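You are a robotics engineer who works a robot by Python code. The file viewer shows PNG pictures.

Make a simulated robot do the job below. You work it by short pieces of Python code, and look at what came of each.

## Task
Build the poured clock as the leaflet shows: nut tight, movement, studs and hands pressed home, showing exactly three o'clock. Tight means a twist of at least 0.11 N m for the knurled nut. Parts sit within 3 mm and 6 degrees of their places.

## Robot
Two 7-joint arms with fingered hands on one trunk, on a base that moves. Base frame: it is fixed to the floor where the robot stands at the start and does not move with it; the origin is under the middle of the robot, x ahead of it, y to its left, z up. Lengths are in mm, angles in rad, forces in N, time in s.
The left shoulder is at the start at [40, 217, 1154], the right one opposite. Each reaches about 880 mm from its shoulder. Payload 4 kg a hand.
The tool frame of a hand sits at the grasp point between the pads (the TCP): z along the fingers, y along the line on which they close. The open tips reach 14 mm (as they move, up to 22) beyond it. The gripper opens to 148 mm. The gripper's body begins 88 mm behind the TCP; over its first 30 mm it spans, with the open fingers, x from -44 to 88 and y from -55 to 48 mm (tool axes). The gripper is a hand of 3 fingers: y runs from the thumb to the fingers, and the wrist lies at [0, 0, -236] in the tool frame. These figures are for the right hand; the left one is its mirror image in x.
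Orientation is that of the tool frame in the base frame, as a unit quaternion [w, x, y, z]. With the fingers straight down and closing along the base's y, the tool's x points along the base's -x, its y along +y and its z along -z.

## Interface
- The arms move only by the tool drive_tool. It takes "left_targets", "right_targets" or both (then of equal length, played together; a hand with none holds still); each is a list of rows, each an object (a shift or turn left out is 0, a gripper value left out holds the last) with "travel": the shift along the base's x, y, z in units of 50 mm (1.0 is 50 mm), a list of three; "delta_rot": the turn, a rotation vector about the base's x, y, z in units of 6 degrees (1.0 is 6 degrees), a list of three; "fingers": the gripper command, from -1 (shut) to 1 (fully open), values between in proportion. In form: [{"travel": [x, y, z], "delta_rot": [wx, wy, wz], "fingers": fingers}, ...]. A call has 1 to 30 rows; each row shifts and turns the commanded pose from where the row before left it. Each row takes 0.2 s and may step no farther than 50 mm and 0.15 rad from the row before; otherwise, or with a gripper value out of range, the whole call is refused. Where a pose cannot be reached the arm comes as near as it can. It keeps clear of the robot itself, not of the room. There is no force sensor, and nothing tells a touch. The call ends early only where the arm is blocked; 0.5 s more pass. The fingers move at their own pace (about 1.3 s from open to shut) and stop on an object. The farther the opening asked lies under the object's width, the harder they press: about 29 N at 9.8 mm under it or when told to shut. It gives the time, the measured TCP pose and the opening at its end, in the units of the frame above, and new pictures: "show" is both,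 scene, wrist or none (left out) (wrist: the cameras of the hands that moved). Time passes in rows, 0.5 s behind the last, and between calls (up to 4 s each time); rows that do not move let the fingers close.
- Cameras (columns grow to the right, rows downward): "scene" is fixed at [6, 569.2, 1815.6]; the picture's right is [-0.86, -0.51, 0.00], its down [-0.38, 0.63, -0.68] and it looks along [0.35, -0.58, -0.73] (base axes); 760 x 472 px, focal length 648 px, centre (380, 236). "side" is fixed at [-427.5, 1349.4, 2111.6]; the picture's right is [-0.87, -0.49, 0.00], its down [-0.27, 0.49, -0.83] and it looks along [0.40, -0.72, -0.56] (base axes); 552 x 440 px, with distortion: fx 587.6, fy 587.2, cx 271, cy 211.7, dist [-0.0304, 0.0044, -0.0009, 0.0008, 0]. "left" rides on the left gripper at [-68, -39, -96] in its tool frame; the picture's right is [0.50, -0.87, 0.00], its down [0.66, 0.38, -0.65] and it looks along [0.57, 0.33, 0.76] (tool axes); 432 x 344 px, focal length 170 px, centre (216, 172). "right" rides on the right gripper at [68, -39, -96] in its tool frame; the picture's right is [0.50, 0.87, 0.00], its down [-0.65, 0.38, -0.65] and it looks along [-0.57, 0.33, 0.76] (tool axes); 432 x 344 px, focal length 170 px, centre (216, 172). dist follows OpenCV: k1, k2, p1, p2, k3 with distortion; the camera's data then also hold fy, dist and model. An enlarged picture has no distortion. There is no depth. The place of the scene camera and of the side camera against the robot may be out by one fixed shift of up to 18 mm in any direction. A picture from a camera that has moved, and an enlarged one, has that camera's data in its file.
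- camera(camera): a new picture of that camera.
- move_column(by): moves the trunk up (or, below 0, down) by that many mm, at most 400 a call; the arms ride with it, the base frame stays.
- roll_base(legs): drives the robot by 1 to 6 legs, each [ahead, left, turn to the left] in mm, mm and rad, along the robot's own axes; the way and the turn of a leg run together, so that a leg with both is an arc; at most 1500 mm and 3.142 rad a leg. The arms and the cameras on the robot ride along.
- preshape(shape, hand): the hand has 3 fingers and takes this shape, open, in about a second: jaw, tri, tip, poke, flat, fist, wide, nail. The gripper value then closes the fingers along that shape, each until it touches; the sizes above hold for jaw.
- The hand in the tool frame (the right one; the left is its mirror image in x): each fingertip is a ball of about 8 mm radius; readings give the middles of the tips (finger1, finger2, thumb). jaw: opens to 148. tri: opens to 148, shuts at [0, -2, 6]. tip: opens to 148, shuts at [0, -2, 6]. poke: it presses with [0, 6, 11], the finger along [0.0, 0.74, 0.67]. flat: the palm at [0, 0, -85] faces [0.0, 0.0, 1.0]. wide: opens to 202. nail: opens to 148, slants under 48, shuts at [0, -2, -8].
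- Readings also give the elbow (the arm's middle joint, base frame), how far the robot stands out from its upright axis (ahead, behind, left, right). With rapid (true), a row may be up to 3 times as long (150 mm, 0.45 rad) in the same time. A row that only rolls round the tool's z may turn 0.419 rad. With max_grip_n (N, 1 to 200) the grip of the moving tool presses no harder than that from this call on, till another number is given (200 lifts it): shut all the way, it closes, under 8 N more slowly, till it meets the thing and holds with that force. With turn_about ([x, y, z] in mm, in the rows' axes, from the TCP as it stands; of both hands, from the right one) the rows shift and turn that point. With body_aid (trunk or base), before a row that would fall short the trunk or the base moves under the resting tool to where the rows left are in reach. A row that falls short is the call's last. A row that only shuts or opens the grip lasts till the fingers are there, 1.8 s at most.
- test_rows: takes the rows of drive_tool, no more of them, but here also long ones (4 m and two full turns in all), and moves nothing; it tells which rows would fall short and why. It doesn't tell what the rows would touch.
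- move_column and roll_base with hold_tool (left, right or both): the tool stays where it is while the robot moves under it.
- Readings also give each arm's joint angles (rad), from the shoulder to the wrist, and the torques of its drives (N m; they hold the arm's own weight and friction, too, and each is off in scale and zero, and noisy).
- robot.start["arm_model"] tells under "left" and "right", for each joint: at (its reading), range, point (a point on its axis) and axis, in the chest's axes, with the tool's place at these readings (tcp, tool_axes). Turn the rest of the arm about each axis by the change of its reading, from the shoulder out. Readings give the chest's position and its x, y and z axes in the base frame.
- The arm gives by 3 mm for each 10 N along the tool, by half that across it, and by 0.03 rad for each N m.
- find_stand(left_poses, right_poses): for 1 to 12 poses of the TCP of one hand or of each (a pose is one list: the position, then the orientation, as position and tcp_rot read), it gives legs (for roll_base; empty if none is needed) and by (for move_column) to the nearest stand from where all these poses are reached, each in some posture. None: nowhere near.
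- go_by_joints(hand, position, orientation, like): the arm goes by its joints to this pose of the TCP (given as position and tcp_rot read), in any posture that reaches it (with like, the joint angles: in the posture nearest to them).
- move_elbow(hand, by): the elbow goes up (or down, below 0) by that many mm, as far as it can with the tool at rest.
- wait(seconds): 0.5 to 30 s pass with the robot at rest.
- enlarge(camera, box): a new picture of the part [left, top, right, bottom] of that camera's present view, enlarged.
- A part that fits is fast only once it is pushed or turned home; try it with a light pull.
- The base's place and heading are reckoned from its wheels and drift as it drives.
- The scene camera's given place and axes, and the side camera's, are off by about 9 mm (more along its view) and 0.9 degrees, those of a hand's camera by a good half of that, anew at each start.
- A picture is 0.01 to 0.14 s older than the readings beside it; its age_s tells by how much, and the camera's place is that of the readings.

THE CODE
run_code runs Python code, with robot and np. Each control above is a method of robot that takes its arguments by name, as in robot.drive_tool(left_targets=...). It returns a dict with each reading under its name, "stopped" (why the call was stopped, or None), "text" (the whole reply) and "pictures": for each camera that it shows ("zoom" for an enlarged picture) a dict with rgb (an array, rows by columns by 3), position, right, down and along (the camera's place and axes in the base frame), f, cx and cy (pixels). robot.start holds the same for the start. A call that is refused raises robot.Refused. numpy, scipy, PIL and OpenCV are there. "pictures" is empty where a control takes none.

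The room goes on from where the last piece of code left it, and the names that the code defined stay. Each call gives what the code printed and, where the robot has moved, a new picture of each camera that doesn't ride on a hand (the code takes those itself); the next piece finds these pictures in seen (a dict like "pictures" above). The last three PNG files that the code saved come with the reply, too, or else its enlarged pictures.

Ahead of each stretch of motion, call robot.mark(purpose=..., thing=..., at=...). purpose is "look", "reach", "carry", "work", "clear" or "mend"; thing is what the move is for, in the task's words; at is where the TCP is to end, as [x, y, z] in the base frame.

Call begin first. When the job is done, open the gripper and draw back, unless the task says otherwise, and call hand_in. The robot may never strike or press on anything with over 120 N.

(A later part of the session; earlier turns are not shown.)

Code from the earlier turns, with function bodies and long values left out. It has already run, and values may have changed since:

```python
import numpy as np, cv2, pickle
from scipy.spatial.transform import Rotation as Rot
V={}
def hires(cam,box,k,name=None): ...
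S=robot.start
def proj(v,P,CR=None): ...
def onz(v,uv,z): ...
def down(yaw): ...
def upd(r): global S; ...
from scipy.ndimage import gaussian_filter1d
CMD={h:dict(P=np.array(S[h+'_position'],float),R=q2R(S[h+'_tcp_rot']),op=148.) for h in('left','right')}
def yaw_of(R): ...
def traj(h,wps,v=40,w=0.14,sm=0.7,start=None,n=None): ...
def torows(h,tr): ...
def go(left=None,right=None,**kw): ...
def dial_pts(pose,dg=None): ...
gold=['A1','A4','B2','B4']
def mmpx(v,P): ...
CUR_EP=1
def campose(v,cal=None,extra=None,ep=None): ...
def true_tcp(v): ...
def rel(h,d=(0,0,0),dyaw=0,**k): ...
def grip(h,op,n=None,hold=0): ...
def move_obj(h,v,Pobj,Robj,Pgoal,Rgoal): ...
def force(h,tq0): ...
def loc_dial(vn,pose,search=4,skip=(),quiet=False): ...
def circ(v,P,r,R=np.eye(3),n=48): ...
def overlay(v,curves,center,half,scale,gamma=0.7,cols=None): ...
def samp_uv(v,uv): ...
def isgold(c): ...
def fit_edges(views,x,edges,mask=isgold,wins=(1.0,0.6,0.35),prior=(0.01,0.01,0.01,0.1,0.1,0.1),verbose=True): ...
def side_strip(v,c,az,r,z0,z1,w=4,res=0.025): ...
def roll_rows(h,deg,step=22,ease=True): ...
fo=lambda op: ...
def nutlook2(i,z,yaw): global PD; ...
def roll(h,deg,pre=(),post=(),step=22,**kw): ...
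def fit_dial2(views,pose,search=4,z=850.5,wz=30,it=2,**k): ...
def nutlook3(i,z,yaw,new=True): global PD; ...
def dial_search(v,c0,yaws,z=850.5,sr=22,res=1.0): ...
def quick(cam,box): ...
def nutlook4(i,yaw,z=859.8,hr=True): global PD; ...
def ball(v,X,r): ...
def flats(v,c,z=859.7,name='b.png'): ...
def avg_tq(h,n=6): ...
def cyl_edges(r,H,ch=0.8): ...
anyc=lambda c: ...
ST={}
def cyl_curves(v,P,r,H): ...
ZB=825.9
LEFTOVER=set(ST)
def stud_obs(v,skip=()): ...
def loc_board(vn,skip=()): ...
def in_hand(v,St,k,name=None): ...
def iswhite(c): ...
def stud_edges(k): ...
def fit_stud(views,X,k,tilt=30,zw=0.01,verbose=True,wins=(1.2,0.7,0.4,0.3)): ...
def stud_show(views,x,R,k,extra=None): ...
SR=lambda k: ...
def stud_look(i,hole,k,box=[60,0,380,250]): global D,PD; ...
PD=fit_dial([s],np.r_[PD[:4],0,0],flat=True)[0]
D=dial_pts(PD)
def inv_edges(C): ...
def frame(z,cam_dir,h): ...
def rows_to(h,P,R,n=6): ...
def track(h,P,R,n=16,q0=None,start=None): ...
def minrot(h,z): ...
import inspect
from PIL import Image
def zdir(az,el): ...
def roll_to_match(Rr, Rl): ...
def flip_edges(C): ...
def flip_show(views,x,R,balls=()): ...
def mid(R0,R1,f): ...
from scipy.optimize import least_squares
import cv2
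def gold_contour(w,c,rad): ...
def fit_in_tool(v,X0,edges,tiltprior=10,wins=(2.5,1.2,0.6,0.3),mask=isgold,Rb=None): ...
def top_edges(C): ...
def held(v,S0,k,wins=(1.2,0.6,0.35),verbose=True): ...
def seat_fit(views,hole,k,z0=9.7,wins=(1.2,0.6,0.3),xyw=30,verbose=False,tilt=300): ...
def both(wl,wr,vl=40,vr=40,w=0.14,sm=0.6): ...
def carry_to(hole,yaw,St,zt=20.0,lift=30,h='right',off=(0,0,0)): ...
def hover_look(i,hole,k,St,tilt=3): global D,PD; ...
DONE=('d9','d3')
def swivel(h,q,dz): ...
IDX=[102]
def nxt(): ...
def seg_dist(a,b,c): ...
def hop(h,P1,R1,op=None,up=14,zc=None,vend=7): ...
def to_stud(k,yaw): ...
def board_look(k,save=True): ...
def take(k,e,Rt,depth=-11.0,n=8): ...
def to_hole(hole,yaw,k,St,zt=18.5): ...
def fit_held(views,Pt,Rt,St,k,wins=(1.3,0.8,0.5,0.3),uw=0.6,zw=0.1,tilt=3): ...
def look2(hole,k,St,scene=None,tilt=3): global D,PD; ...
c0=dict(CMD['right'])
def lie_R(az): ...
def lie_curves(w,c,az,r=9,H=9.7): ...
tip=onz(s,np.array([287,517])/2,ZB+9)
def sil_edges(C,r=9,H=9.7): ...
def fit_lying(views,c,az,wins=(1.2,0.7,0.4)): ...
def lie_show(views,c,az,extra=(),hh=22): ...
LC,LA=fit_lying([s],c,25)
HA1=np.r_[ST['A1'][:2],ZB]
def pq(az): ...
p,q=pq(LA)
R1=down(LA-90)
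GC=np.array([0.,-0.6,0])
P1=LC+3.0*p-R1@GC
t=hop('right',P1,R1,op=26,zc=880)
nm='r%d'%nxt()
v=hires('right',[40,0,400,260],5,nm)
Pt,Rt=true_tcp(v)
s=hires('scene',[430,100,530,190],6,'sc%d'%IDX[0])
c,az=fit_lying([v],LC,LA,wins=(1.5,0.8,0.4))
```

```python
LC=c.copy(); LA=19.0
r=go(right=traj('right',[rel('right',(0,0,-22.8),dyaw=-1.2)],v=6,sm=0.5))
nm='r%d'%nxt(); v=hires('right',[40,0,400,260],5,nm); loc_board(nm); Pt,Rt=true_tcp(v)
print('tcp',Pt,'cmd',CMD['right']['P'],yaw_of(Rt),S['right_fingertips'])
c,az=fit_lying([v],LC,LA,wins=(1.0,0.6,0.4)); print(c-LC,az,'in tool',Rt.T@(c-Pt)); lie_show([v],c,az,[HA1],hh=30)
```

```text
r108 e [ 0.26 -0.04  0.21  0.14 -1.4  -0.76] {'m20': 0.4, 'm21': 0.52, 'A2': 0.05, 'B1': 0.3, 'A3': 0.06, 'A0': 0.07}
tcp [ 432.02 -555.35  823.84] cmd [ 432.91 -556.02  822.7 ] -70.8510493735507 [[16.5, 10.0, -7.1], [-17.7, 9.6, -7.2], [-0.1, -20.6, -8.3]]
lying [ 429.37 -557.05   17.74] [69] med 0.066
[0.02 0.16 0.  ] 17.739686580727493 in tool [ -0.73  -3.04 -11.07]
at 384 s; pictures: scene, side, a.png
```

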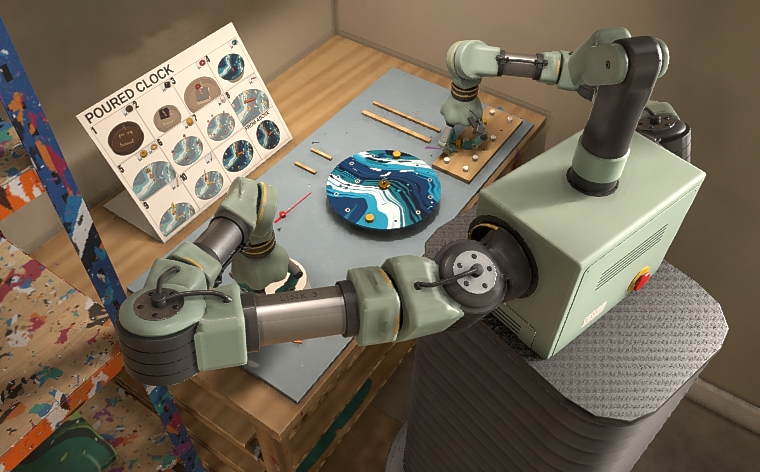

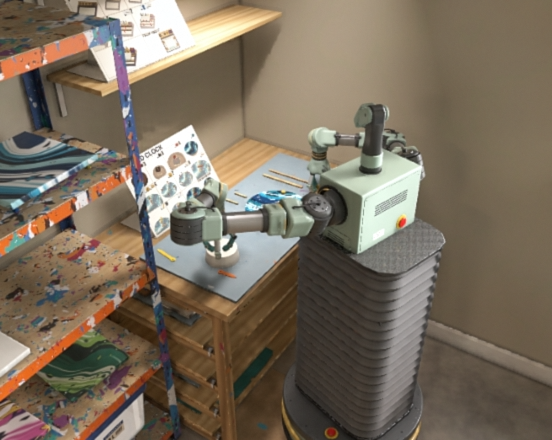

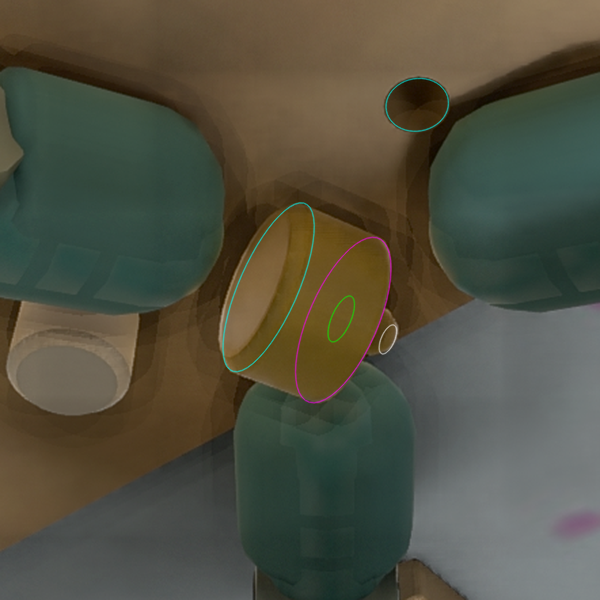

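```python
r=grip('right',0,n=4); print(S['t'],S['right_opening'],S['right_fingertips'])
r=go(right=[rel('right',(0,0,z),op=0) for z in(1.5,3.0)]); print(S['t'],S['right_opening'],S['right_fingertips'])
nm='r%d'%nxt(); v=hires('right',[40,0,400,260],5,nm); loc_board(nm); Pt,Rt=true_tcp(v); s=hires('scene',[430,100,530,190],6,'sc%d'%IDX[0])
print('tcp',Pt,'cmd',CMD['right']['P'],yaw_of(Rt))
c2=Pt+Rt@np.array([-0.3,-3.6,-11.07]); lie_show([v,s],c2,19,[HA1],hh=24)
```

```text
385.0 13.3 [[10.4, 6.9, -8.7], [-12.0, 6.7, -9.9], [0.3, -15.2, -9.0]]
385.8 12.6 [[11.6, 6.3, -8.1], [-12.0, 6.4, -8.7], [-0.2, -13.8, -8.9]]
r109 e [-0.46 -0.01 -0.88  0.7   0.5   1.09] {'m20': 0.16, 'm21': 0.56, 'B1': 0.15, 'A3': 0.11, 'B3': 0.05, 'A0': 0.09}
tcp [ 432.08 -555.3   826.52] cmd [ 432.91 -556.02  825.7 ] -70.78950186260313
at 386 s; pictures: scene, side, a.png
```

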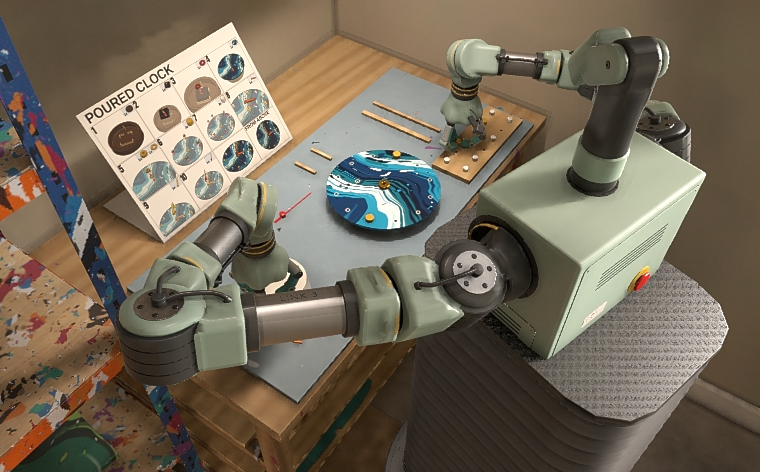

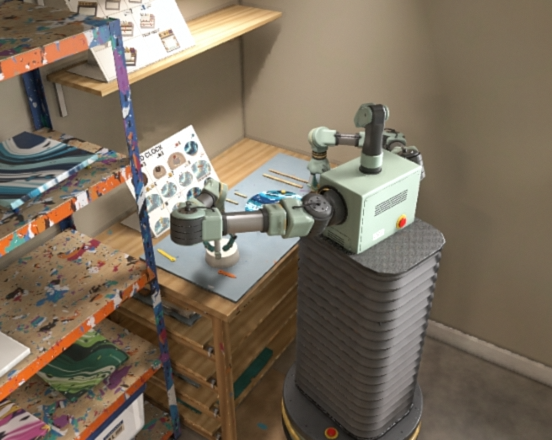

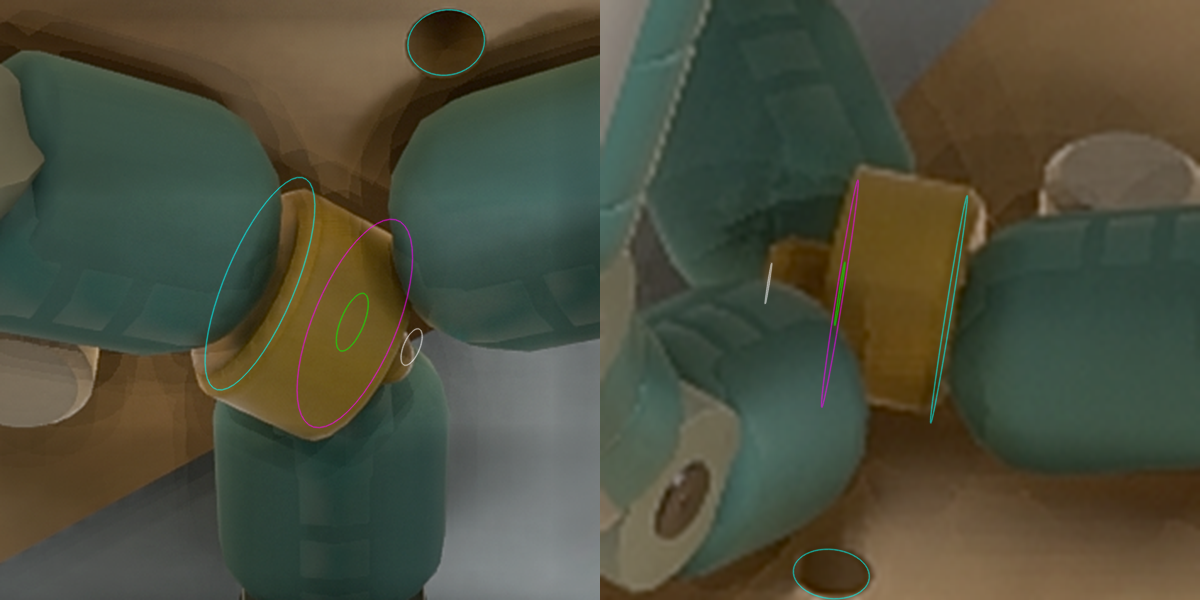

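```python
def lie_R2(az,pitch): 
    p,q=pq(az); return Rot.from_rotvec(q*np.radians(pitch)).as_matrix()@lie_R(az)   # pitch>0: pin down
def fit_lying3(views,c,az,pitch=0,wins=(1.5,0.9,0.6,0.4),zw=0.01,pw=0.003):
    x=np.r_[c,az,pitch]; x0=x.copy()
    for win in wins:
        obs=[]
        for v in views:
            R=lie_R2(*x[3:]); c=x[:3]; C=campose(v)[0]; P,Tn=sil_edges(R.T@(C-c)); X=P@R.T+c
            uv=proj(v,X); tv=proj(v,X+0.1*Tn@R.T)-uv; tv/=np.linalg.norm(tv,axis=1)[:,None]; nv=np.c_[-tv[:,1],tv[:,0]]
            mp=mmpx(v,c); ts=np.arange(-win-0.4,win+0.41,0.04)
            cc=np.mean([samp_uv(v,uv[:,None]+nv[:,None]*(ts/mp)[None,:,None]+tv[:,None]*o/mp) for o in(-0.3,0,0.3)],0)
            g=np.linalg.norm(gaussian_filter1d(np.log(cc+12),3,axis=1,order=1),axis=2)[:,10:-10]; i=g.argmax(1); kk=np.arange(len(i))
            ok=(i>0)&(i<g.shape[1]-1)&(g.max(1)>0.008)&(isgold(cc[kk,i+2])|isgold(cc[kk,i+18]))
            obs.append((v,P[ok],(uv+nv*(ts[10:-10][i]/mp)[:,None])[ok],nv[ok],mp))
        q=least_squares(lambda x:np.r_[np.concatenate([((proj(v,P@lie_R2(*x[3:]).T+x[:3])-u)*n).sum(1)*mp for v,P,u,n,mp in obs]),(x-x0)*[.01,.01,zw,.003,pw]],x,loss='cauchy',f_scale=0.06+0.1*win); x=q.x
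    print('lying',x,[len(o[1]) for o in obs],'med %.3f'%np.median(np.abs(q.fun[:-5])))
    return x
def lie_show3(views,x,extra=(),hh=22,r=9,H=9.7):
    ims=[]; c=x[:3]; R=lie_R2(*x[3:])
    for w in views:
        cs=[circ(w,c+R[:,2]*(H/2-1),r,R),circ(w,c-R[:,2]*H/2,r,R),circ(w,c-R[:,2]*H/2,2.5,R),circ(w,c-R[:,2]*(H/2+5.7),1.6,R)]
        h=int(hh/mmpx(w,c)); im=overlay(w,cs+[circ(w,e,3) for e in extra],proj(w,c),h,300/h,gamma=0.7)[0]; ims.append(cv2.resize(im,(600,600)))
    Image.fromarray(np.hstack(ims)).save('a.png')
xl=fit_lying3([v,s],c2+[0.3,-0.3,1.3],19); lie_show3([v,s],xl,[HA1],24); print(Rt.T@(xl[:3]-Pt))
```

```text
lying [ 429.27 -557.49  838.09   13.95    1.53] [54, 61] med 0.058
[ -1.11  -3.35 -11.58]
at 386 s; pictures: a.png
```

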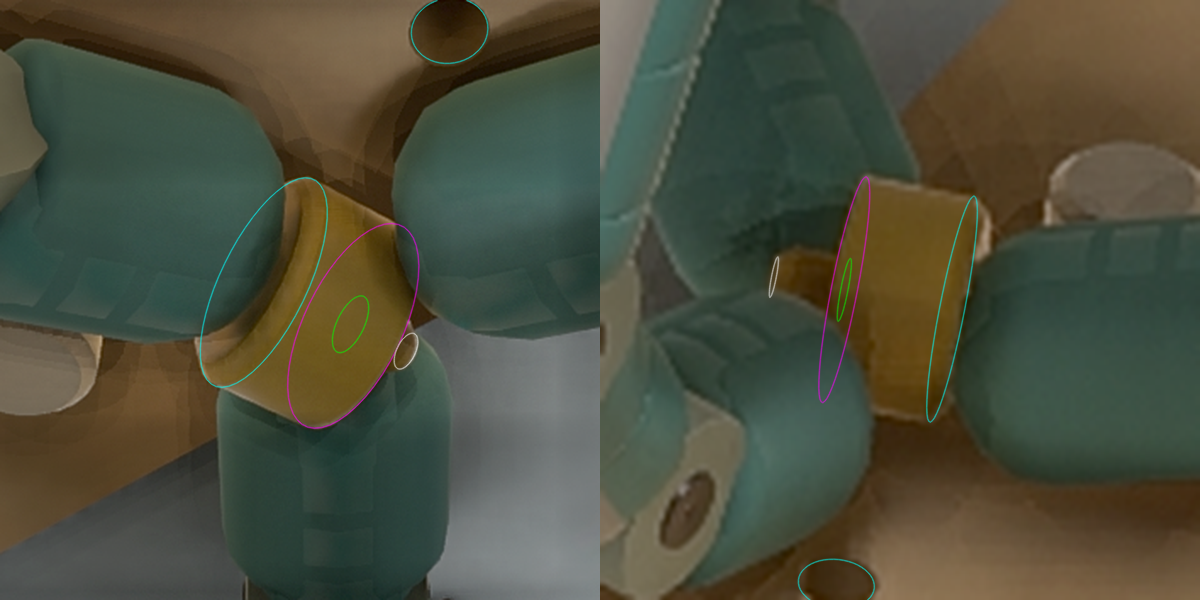

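```python
AZ=42.; p,q=pq(AZ); CT=HA1-14.65*p+[0,0,9]
w=move_obj('right',v,xl[:3],lie_R(xl[3]),CT+[0,0,2.0],lie_R(AZ)); print(w['P'],yaw_of(w['R']))
Sl=Rt.T@(xl[:3]-Pt); dAz=xl[3]-yaw_of(Rt)
r=go(right=traj('right',[w],v=7,w=0.1,sm=0.6)); print(S['t'],S['right_opening'])
def look_lying(held=True):
    nm='r%d'%nxt(); v=hires('right',[40,0,400,260],5,nm); loc_board(nm); Pt,Rt=true_tcp(v); s=hires('scene',[430,100,530,190],6,'sc%d'%IDX[0])
    print('tcp',Pt,'cmd',CMD['right']['P'],yaw_of(Rt))
    c=Pt+Rt@Sl
    if not held: c[2]=ZB+9
    x=fit_lying3([v],c,yaw_of(Rt)+dAz,wins=(1.0,0.6,0.4) if held else (2,1.2,0.6,0.4),zw=30,pw=0.03 if held else 30); lie_show3([v,s],x,[HA1],24)
    p,q=pq(x[3]); print('hole ahead of the pin-side face %.2f, to the left %.2f, height %.2f'%((HA1-x[:3])@p-4.85,(HA1-x[:3])@q,x[2]-ZB-9),'in tool',Rt.T@(x[:3]-Pt))
    return x,v,Pt,Rt
xl,v,Pt,Rt=look_lying()
```

```text
[ 415.3  -544.48  824.51] -42.76509674713415
387.5 12.6
r110 e [-0.84 -0.27 -0.42  2.02 -0.29  0.3 ] {'m10': 0.06, 'm12': 0.1, 'A2': 0.19, 'B0': 0.14, 'B1': 0.05, 'A4': 0.17, 'B3': 0.09}
tcp [ 414.89 -543.51  824.85] cmd [ 415.3  -544.48  824.51] -43.01575229517336
lying [ 413.35 -546.81  836.41   41.7     1.39] [54] med 0.039
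hole ahead of the pin-side face 9.43, to the left 0.15, height 1.51 in tool [ -1.09  -3.39 -11.58]
at 387 s; pictures: scene, side, a.png
```

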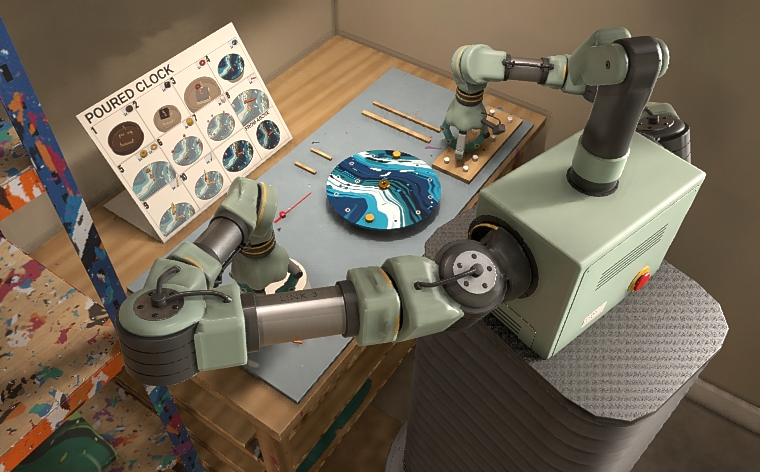

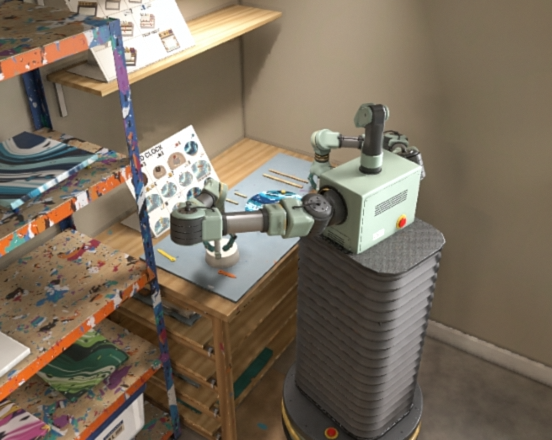

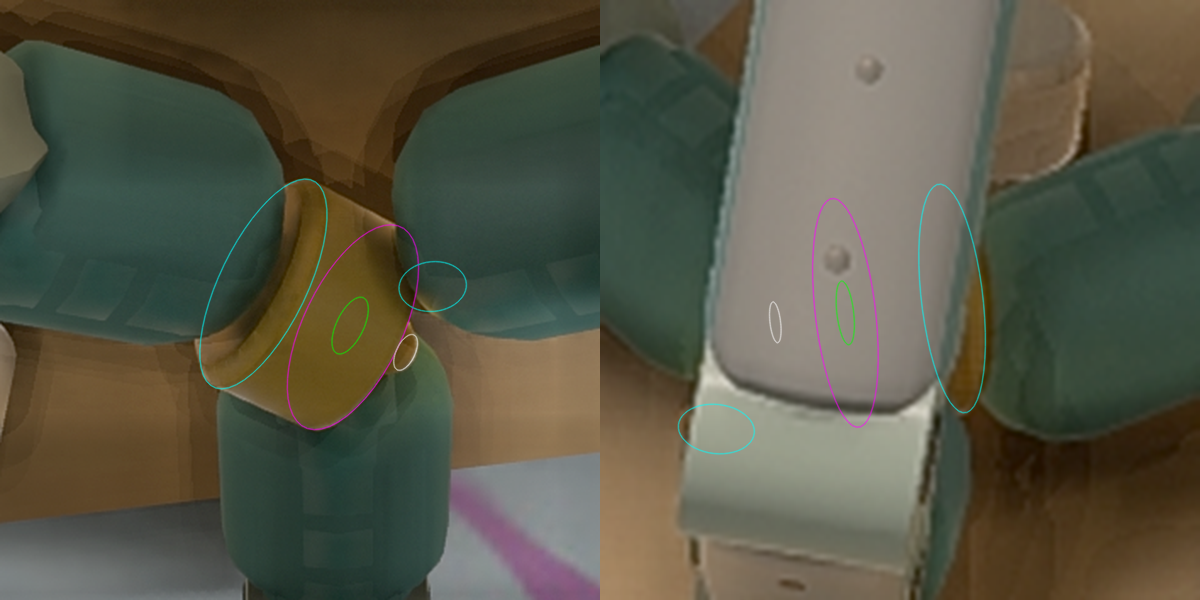

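```python
r=go(right=[rel('right',-0.35*p+[0,0,-1.25],op=0)])
r=grip('right',24); print(S['t'],S['right_opening'],S['right_fingertips'])
xl,v,Pt,Rt=look_lying(held=False)
```

```text
389.1 22.3 [[16.8, 9.7, -8.1], [-17.9, 9.1, -8.1], [-0.6, -20.0, -8.6]]
r111 e [-0.78 -0.19 -0.54  0.68 -0.71  0.95] {'m10': 0.02, 'm12': 0.07, 'A2': 0.16, 'B0': 0.11, 'B1': 0.04, 'B3': 0.09}
tcp [ 415.14 -544.14  824.76] cmd [ 415.04 -544.71  823.26] -43.06877117783312
lying [ 412.63 -547.33  834.9    39.16    0.  ] [69] med 0.152
hole ahead of the pin-side face 10.29, to the left 0.73, height 0.00 in tool [ -0.33  -3.99 -10.16]
at 389 s; pictures: scene, side, a.png
```

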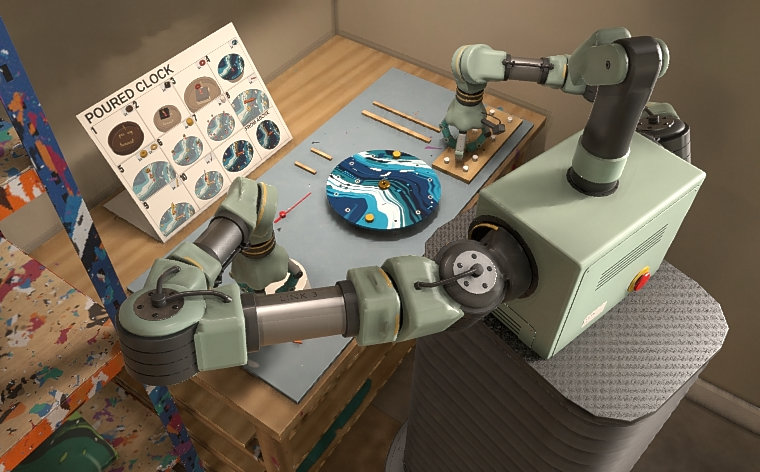

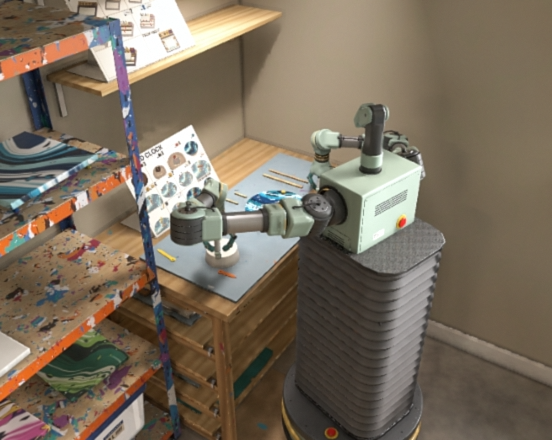

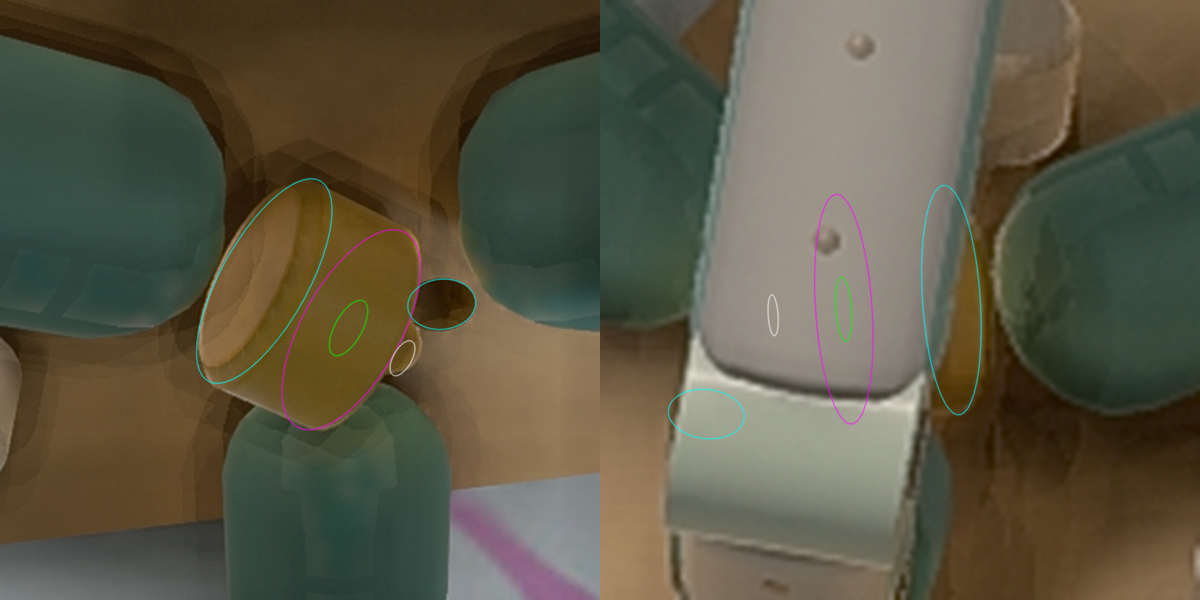

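```python
p,q=pq(42.2); th=Pt+Rt@np.array([-0.4,-20,-10.8]); rel_=th-xl[:3]; print('thumb',rel_@p,rel_@q,th[2]-ZB)
lat=-(rel_@q); gap=-(rel_@p)-4.85-8
w=[rel('right',lat*q+[0,0,5.0]+0.5*p),rel('right',lat*q+[0,0,5.2]+(gap+0.3)*p,v=2),rel('right',lat*q+[0,0,12.2]+(gap+10.8)*p,v=2.4)]
t=traj('right',w,v=2.6,sm=0.4); print(len(t))
r=go(right=t); print(S['t'])
nm='r%d'%nxt(); v=hires('right',[40,0,400,260],5,nm); loc_board(nm); Pt,Rt=true_tcp(v); s=hires('scene',[430,100,530,190],6,'sc%d'%IDX[0])
stud_show([v,s],np.r_[ST['A1'],0,0,0],np.eye(3),'A1',HA1); Image.fromarray(v['rgb'][400:1100,500:1300]).save('b.png'); print(Pt)
```

```text
thumb -15.951281204944879 -1.390777158406882 9.551487551375203
10
391.5
r112 e [-1.21  0.15  0.25  0.97 -1.55  3.06] {'m4': 0.05, 'm8': 0.08, 'm12': 0.12, 'm20': 0.13, 'B0': 0.09, 'B1': 0.02, 'A4': 0.25, 'B3': 0.08}
[ 424.64 -533.07  835.77]
at 391 s; pictures: scene, side, a.png, b.png
```

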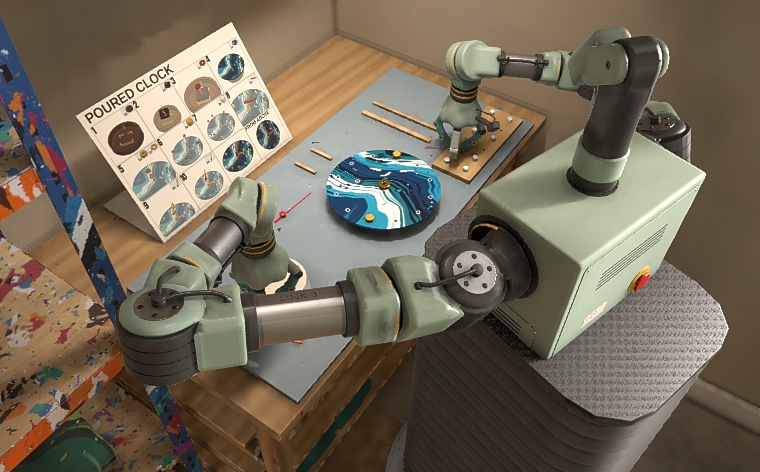

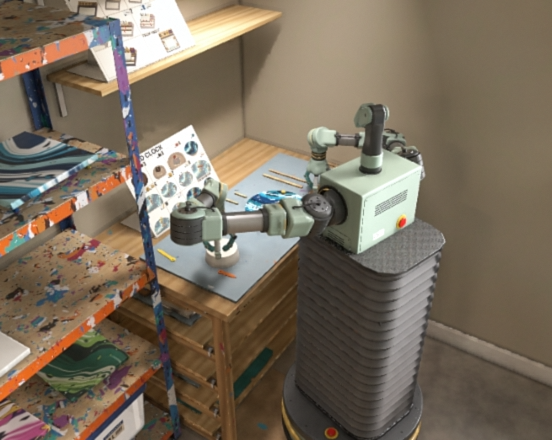

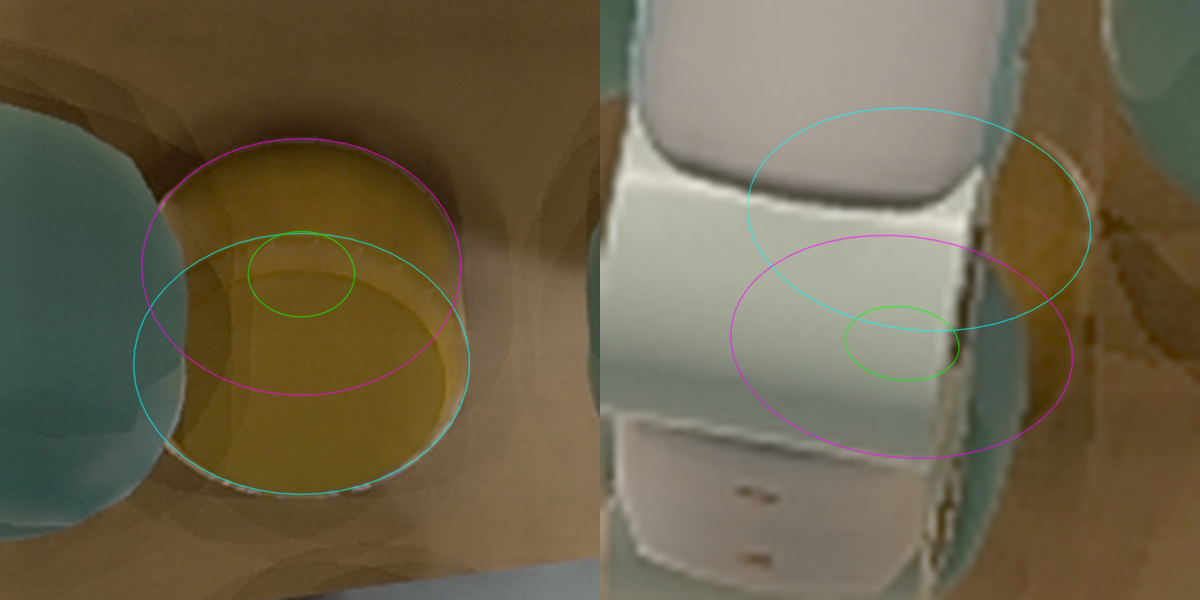

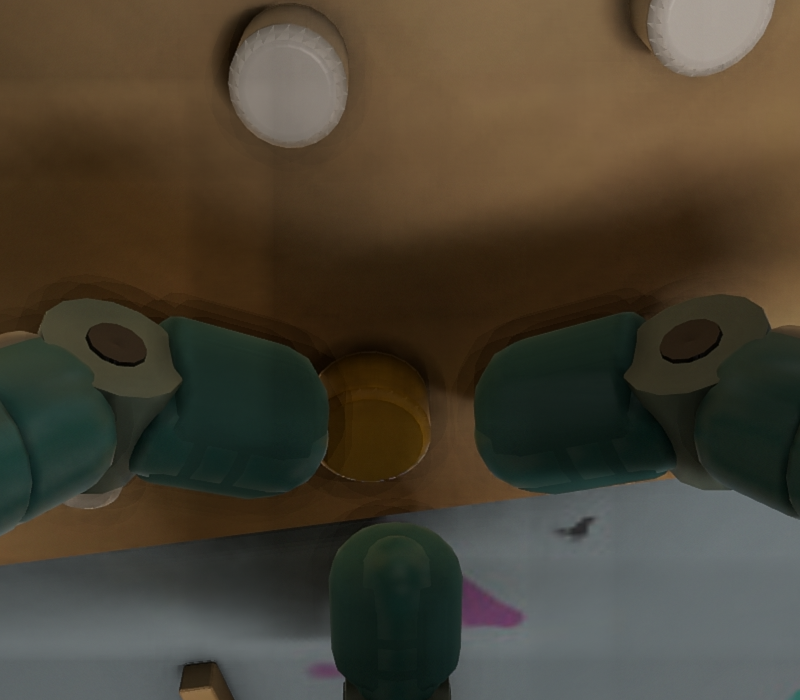

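```python
LEFTOVER.add('A1'); SG=np.array([-0.2,-1.2,0])
x,R=fit_edges([v],np.r_[ST['A1'],0,0,0],stud_edges('A1'),mask=isgold,wins=(1.2,0.7,0.3),prior=(.01,.01,300,100,300,300))
R1=down(-36); Pg=x[:3]-R1@np.r_[SG[:2],-11.8]; Pc=CMD['right']['P']+(Pg-Pt)-[0,0,0.4]
robot.mark(purpose='reach',thing='gold stud',at=Pc.tolist())
r=go(right=traj('right',[dict(P=np.r_[Pc[:2],CMD['right']['P'][2]],R=R1,op=30,n=2),dict(P=Pc,v=5)],v=4,sm=0.45))
def lift_check(k,St0=np.array([-0.2,-1.3,-12.5])):
    r=grip('right',0,n=5); LEFTOVER.discard(k)
    r=go(right=[rel('right',(0,0,z),op=0) for z in(3,10)]); print('t',S['t'],'held',S['right_opening'],S['right_fingertips'])
    v=hires('right',[130,90,300,230],6,'r%d'%nxt()); v['ep']=CUR_EP; v['e']=np.zeros(6); Pt,Rt=true_tcp(v)
    x,R,n=fit_held([v],Pt,Rt,St0,k); St=Rt.T@(x[:3]-Pt); tl=np.degrees(np.arccos(min(1,-R[:,2]@Rt[:,2]))); print('in tool',St,'tilt %.1f'%tl,n); stud_show([v],x,R,k)
    return St,tl
e,Rt=board_look('A1',save=False)
if abs(e[2]+11.8)<0.7 and np.linalg.norm((e-SG)[:2])<1.6: St,tl=lift_check('A1')
```

```text
pos [ 424.15 -537.39  835.4 ] yaw 0.0 tilt deg [0. 0.] n [44] med 0.052
r113 e [-0.11 -0.02 -1.62 -0.56 -0.84  1.6 ] {'m8': 0.04, 'm12': 0.02, 'm21': 0.09, 'B0': 0.03, 'B1': 0.07, 'A1': 0.04}
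tcp [ 424.88 -536.75  824.27] cmd [ 424.46 -537.57  822.89] stud-grid [ 0.37 -0.07] in tool [  0.18  -0.7  -11.14]
t 395.0 held 15.3 [[12.6, 7.1, -7.6], [-13.0, 6.7, -9.0], [-0.7, -16.3, -9.5]]
in tool [  0.4   -1.11 -13.11] tilt 0.8 [60]
at 395 s; pictures: scene, side, a.png
```

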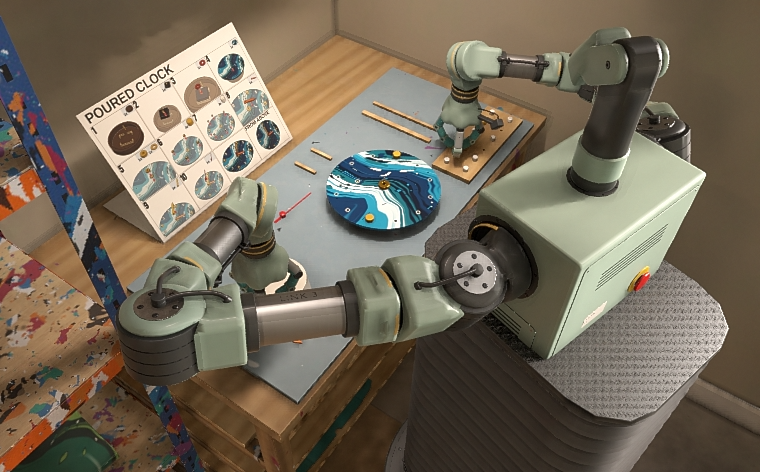

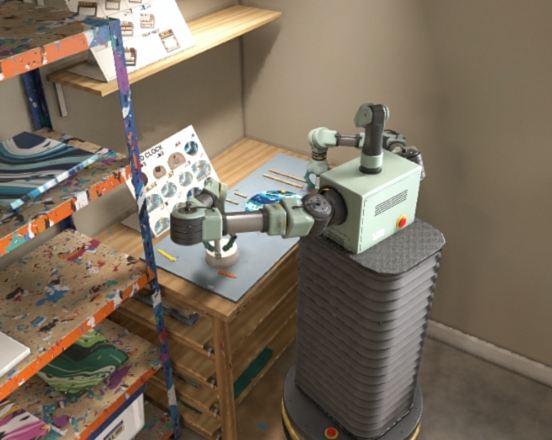

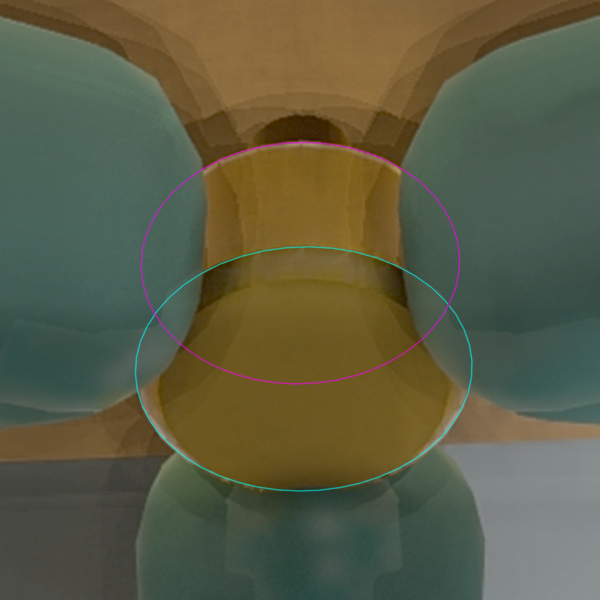

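```python
def hop(h,P1,R1,op=None,zc=None,vend=7,vm=36):
    c=CMD[h]; o={} if op is None else dict(op=op)
    if zc is None: zc=892. if seg_dist(c['P'],P1,PD)<62 else 875.
    dxy=(P1-c['P'])[:2]; u=np.r_[dxy/np.linalg.norm(dxy),0]; w=[]
    if c['P'][2]<zc-14: w.append(dict(P=c['P']+[0,0,min(10,zc-c['P'][2]-8)],v=10))
    w+=[dict(P=np.r_[c['P'][:2],zc]+u*22,R=mid(c['R'],R1,0.1),v=22),dict(P=np.r_[P1[:2],zc if P1[2]>850 else min(zc,868)]-u*14,R=mid(c['R'],R1,0.96),v=vm,**o),dict(P=P1+[0,0,6],R=R1,v=15,**o),dict(P=P1,v=vend,**o)]
    return traj(h,w,sm=0.6)
x,R,St=to_hole('d6',-30,'A1',St)
```

```text
t 397.7 15.3 [[12.0, 7.2, -9.4], [-13.7, 6.5, -9.4], [-0.7, -16.3, -9.5]]
dial [ 496.76 -320.46  850.47] [14.09 -0.   -0.  ] [43]
r115 n 18 med 0.08 max 0.38 e [ 0.34  1.26 -0.86 -1.34 -2.11 -0.96]
cmd-true [ 1.23 -0.53 -1.98]
top-hole [-1.26 -0.65 19.08] pin-hole [-1.47 -0.44  6.38] tilt [0.97 0.95] in tool [  0.28  -1.3  -13.31] [44]
at 398 s; pictures: scene, side, a.png
```

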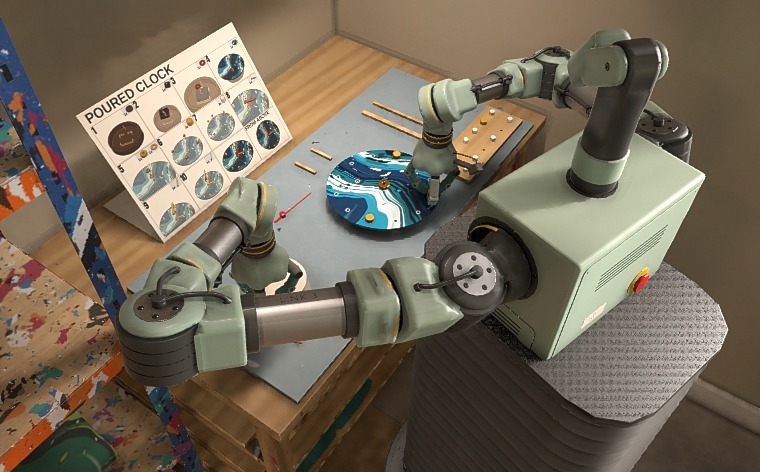

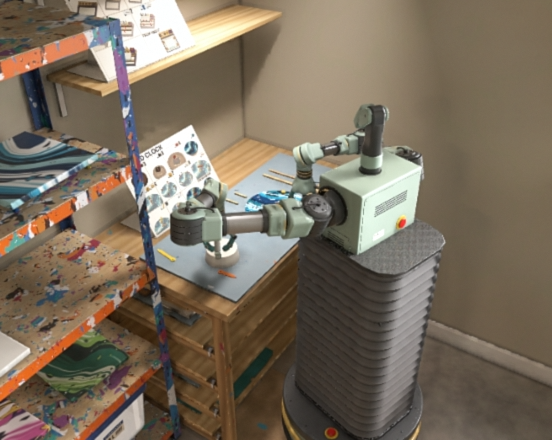

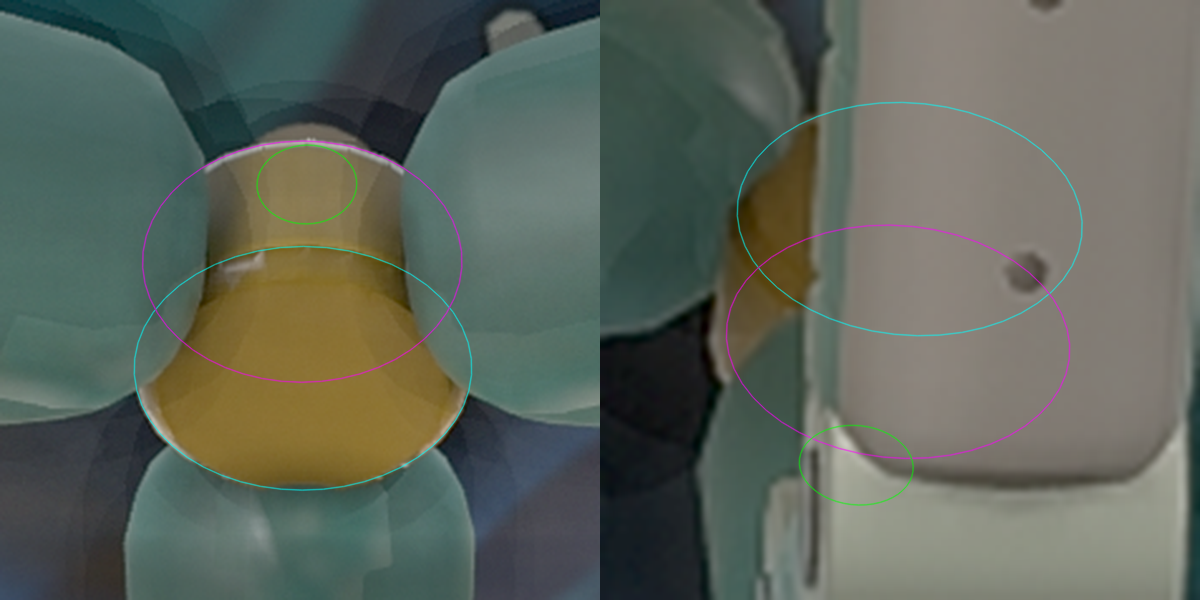

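```python
src=inspect.getsource(fit_held).replace('(t@UC+0.85)*uw','(t@UC+0.55)*uw'); exec(src)
def insert(hole,k,x,R,St,tol=0.85):
    H=SR(k)[1]
    for it in range(3):
        pin=x[:3]-R[:,2]*(H+3)-D[hole]; top=x[2]-D[hole][2]
        if np.linalg.norm(pin[:2])<tol: break
        dz=min(0,-(top-(H+6.8))); g=0.9 if it==0 else 0.7
        go(right=traj('right',[rel('right',(-pin[0]*g,-pin[1]*g,dz))],v=2.5,sm=0.35)); x,R,St=look2(hole,k,St)
        if np.linalg.norm((x[:3]-R[:,2]*(H+3)-D[hole])[:2])<1.25: pin=x[:3]-R[:,2]*(H+3)-D[hole]; top=x[2]-D[hole][2]; break
    else: raise RuntimeError('not lined up')
    dz=-(top-(H+1.7)); c=-pin[:2]*0.6
    go(right=traj('right',[rel('right',(c[0],c[1],-0.8)),rel('right',(c[0],c[1],dz))],v=2.6,sm=0.35)); print('t',S['t'],S['right_opening'])
    return look2(hole,k,St)
x,R,St=look2('d6','A1',St)
x,R,St=insert('d6','A1',x,R,St)
```

```text
dial [ 496.76 -320.46  850.47] [14.09  0.   -0.  ] [43]
r116 n 18 med 0.09 max 0.36 e [ 0.32  1.27 -0.86 -1.45 -2.15 -0.96]
cmd-true [ 1.25 -0.53 -1.98]
top-hole [-1.06 -0.68 18.83] pin-hole [-1.2  -0.41  6.14] tilt [1.22 0.63] in tool [  0.08  -1.22 -13.06] [43]
dial [ 496.76 -320.45  850.47] [14.09 -0.   -0.01] [42]
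r117 n 14 med 0.06 max 0.35 e [-2.74 -0.52  0.33 -0.83 -0.09  0.51]
cmd-true [ 1.08 -0.92 -1.21]
top-hole [ 0.26  0.21 15.63] pin-hole [0.19 0.28 2.94] tilt [0.3  0.32] in tool [  0.09  -1.07 -12.96] [43]
t 399.3 15.6
dial [ 496.7  -320.37  850.47] [14.1   0.02 -0.  ] [41]
r118 n 14 med 0.07 max 0.38 e [-0.75  1.29 -0.98 -2.95 -0.23 -0.57]
cmd-true [ 1.12 -0.77 -1.3 ]
top-hole [ 0.14 -0.15 11.46] pin-hole [-0.06 -0.06 -1.24] tilt [0.42 0.89] in tool [  0.12  -1.07 -12.94] [44]
at 399 s; pictures: scene, side, a.png
```

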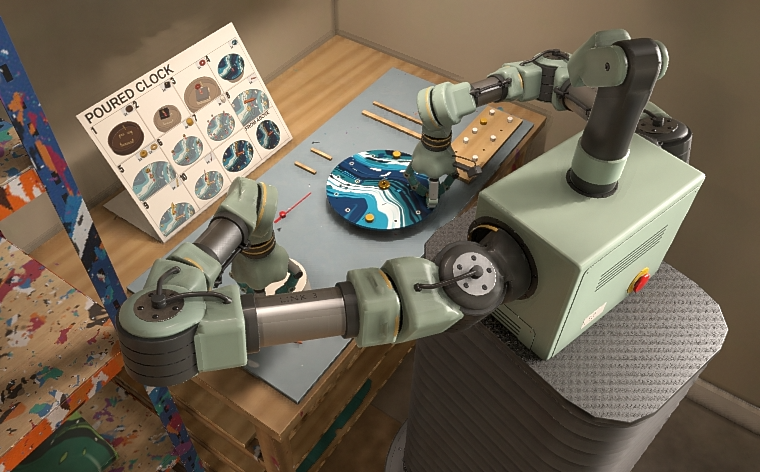

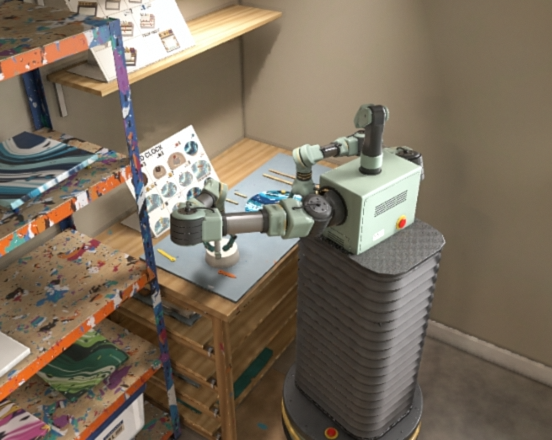

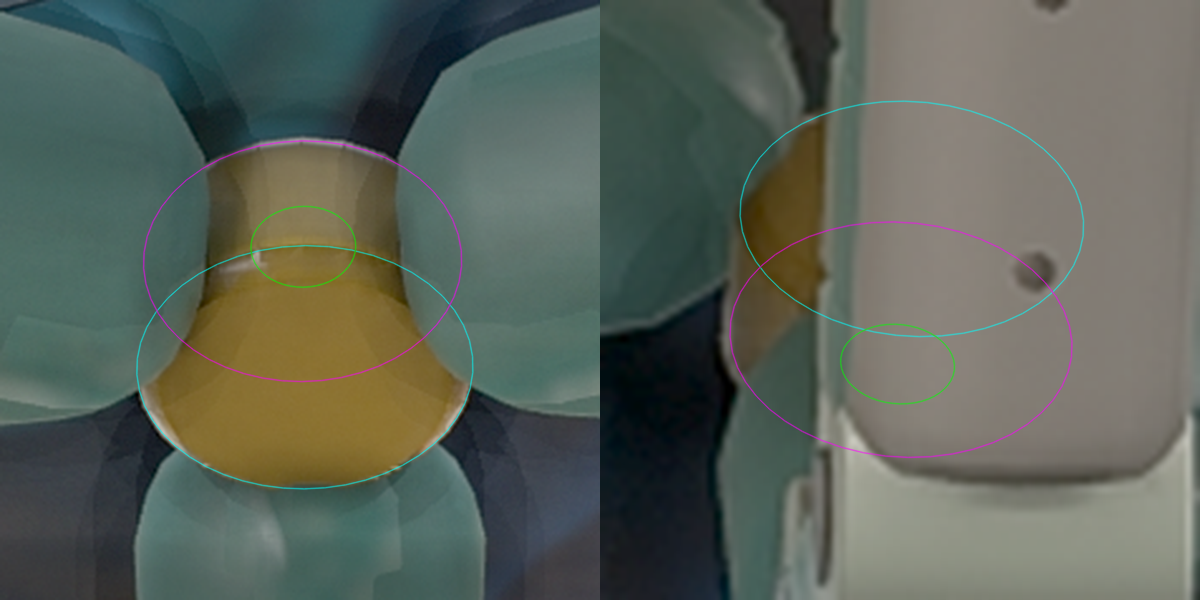

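```python
def drive(h,wps,n=None):
    kw={} if n is None else dict(max_grip_n=n)
    r=upd(robot.drive_tool(**{h+'_targets':torows(h,wps)},**kw)); CMD[h]=dict(P=np.array(wps[-1]['P']),R=wps[-1]['R'],op=wps[-1]['op'])
    if r['stopped']: print('STOPPED',r['stopped'])
    return r
def height(hole,k,z0,scene=True,save=True):
    global PD,D
    i=nxt(); v=hires('right',[40,0,400,260],5,'r%d'%i); s=hires('scene',[320,130,450,250],6,'sc%d'%i)
    pd,res,n=fit_dial2([s],PD,z=850.47,skip=DONE+(hole,))
    if n[0]>20: PD=pd; D=dial_pts(PD[:4])
    loc_dial('r%d'%i,PD,skip=DONE+(hole,),quiet=True); Pt,Rt=true_tcp(v)
    x,R=seat_fit([v],hole,k,z0=z0,wins=(1.4,0.7,0.3)); h=x[2]-D[hole][2]
    print('t',S['t'],'dial',pd[:2],np.degrees(pd[3:]),'| stud top %.2f'%h,'in tool',Rt.T@(x[:3]-Pt))
    if save: stud_show([v,s],x,R,k,D[hole])
    return h,Rt.T@(x[:3]-Pt)
def press_pull(hole,k,St,over=5.0):
    r_,H=SR(k); op=2*r_+7
    robot.mark(purpose='work',thing='press the %s stud home and try it with a light pull'%('gold' if k in gold else 'white'),at=(CMD['right']['P']-[0,0,3]).tolist())
    up=-St[2]-0.7-9.5
    drive('right',[rel('right',op=op),rel('right',op=op),rel('right',(0,0,up),op=op)])
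    h,e=height(hole,k,H+1,save=False)
    if not(-10.6<e[2]<-8.3): raise RuntimeError('grip height')
    grip('right',0,n=8); tq0=np.array(S['right_joint torques']); d=max(0.8,h-H)+over
    drive('right',[rel('right',(0,0,-d*f),op=0) for f in(0.4,0.75,1)]); print('press',S['right_opening'],S['right_fingertips'],force('right',tq0))
    drive('right',[rel('right',(0,0,z),op=0) for z in(over*0.6,over,over+2,over+3.6)],n=3); print('pull',S['right_opening'])
    return height(hole,k,H)
h,e=press_pull('d6','A1',St)
```

```text
t 401.1 dial [ 496.75 -320.46] [14.09 -0.   -0.01] | stud top 11.31 in tool [  0.59  -1.18 -10.75]
Traceback (most recent call last):
  File "code212", line 28, in <module>
    h,e=press_pull('d6','A1',St)
        ~~~~~~~~~~^^^^^^^^^^^^^^
  File "code212", line 23, in press_pull
    if not(-10.6<e[2]<-8.3): raise RuntimeError('grip height')
                             ^^^^^^^^^^^^^^^^^^^^^^^^^^^^^^^^^
RuntimeError: grip height
at 401 s; pictures: scene, side, 3938_zoom.png, 3939_zoom.png, 3940_zoom.png
```

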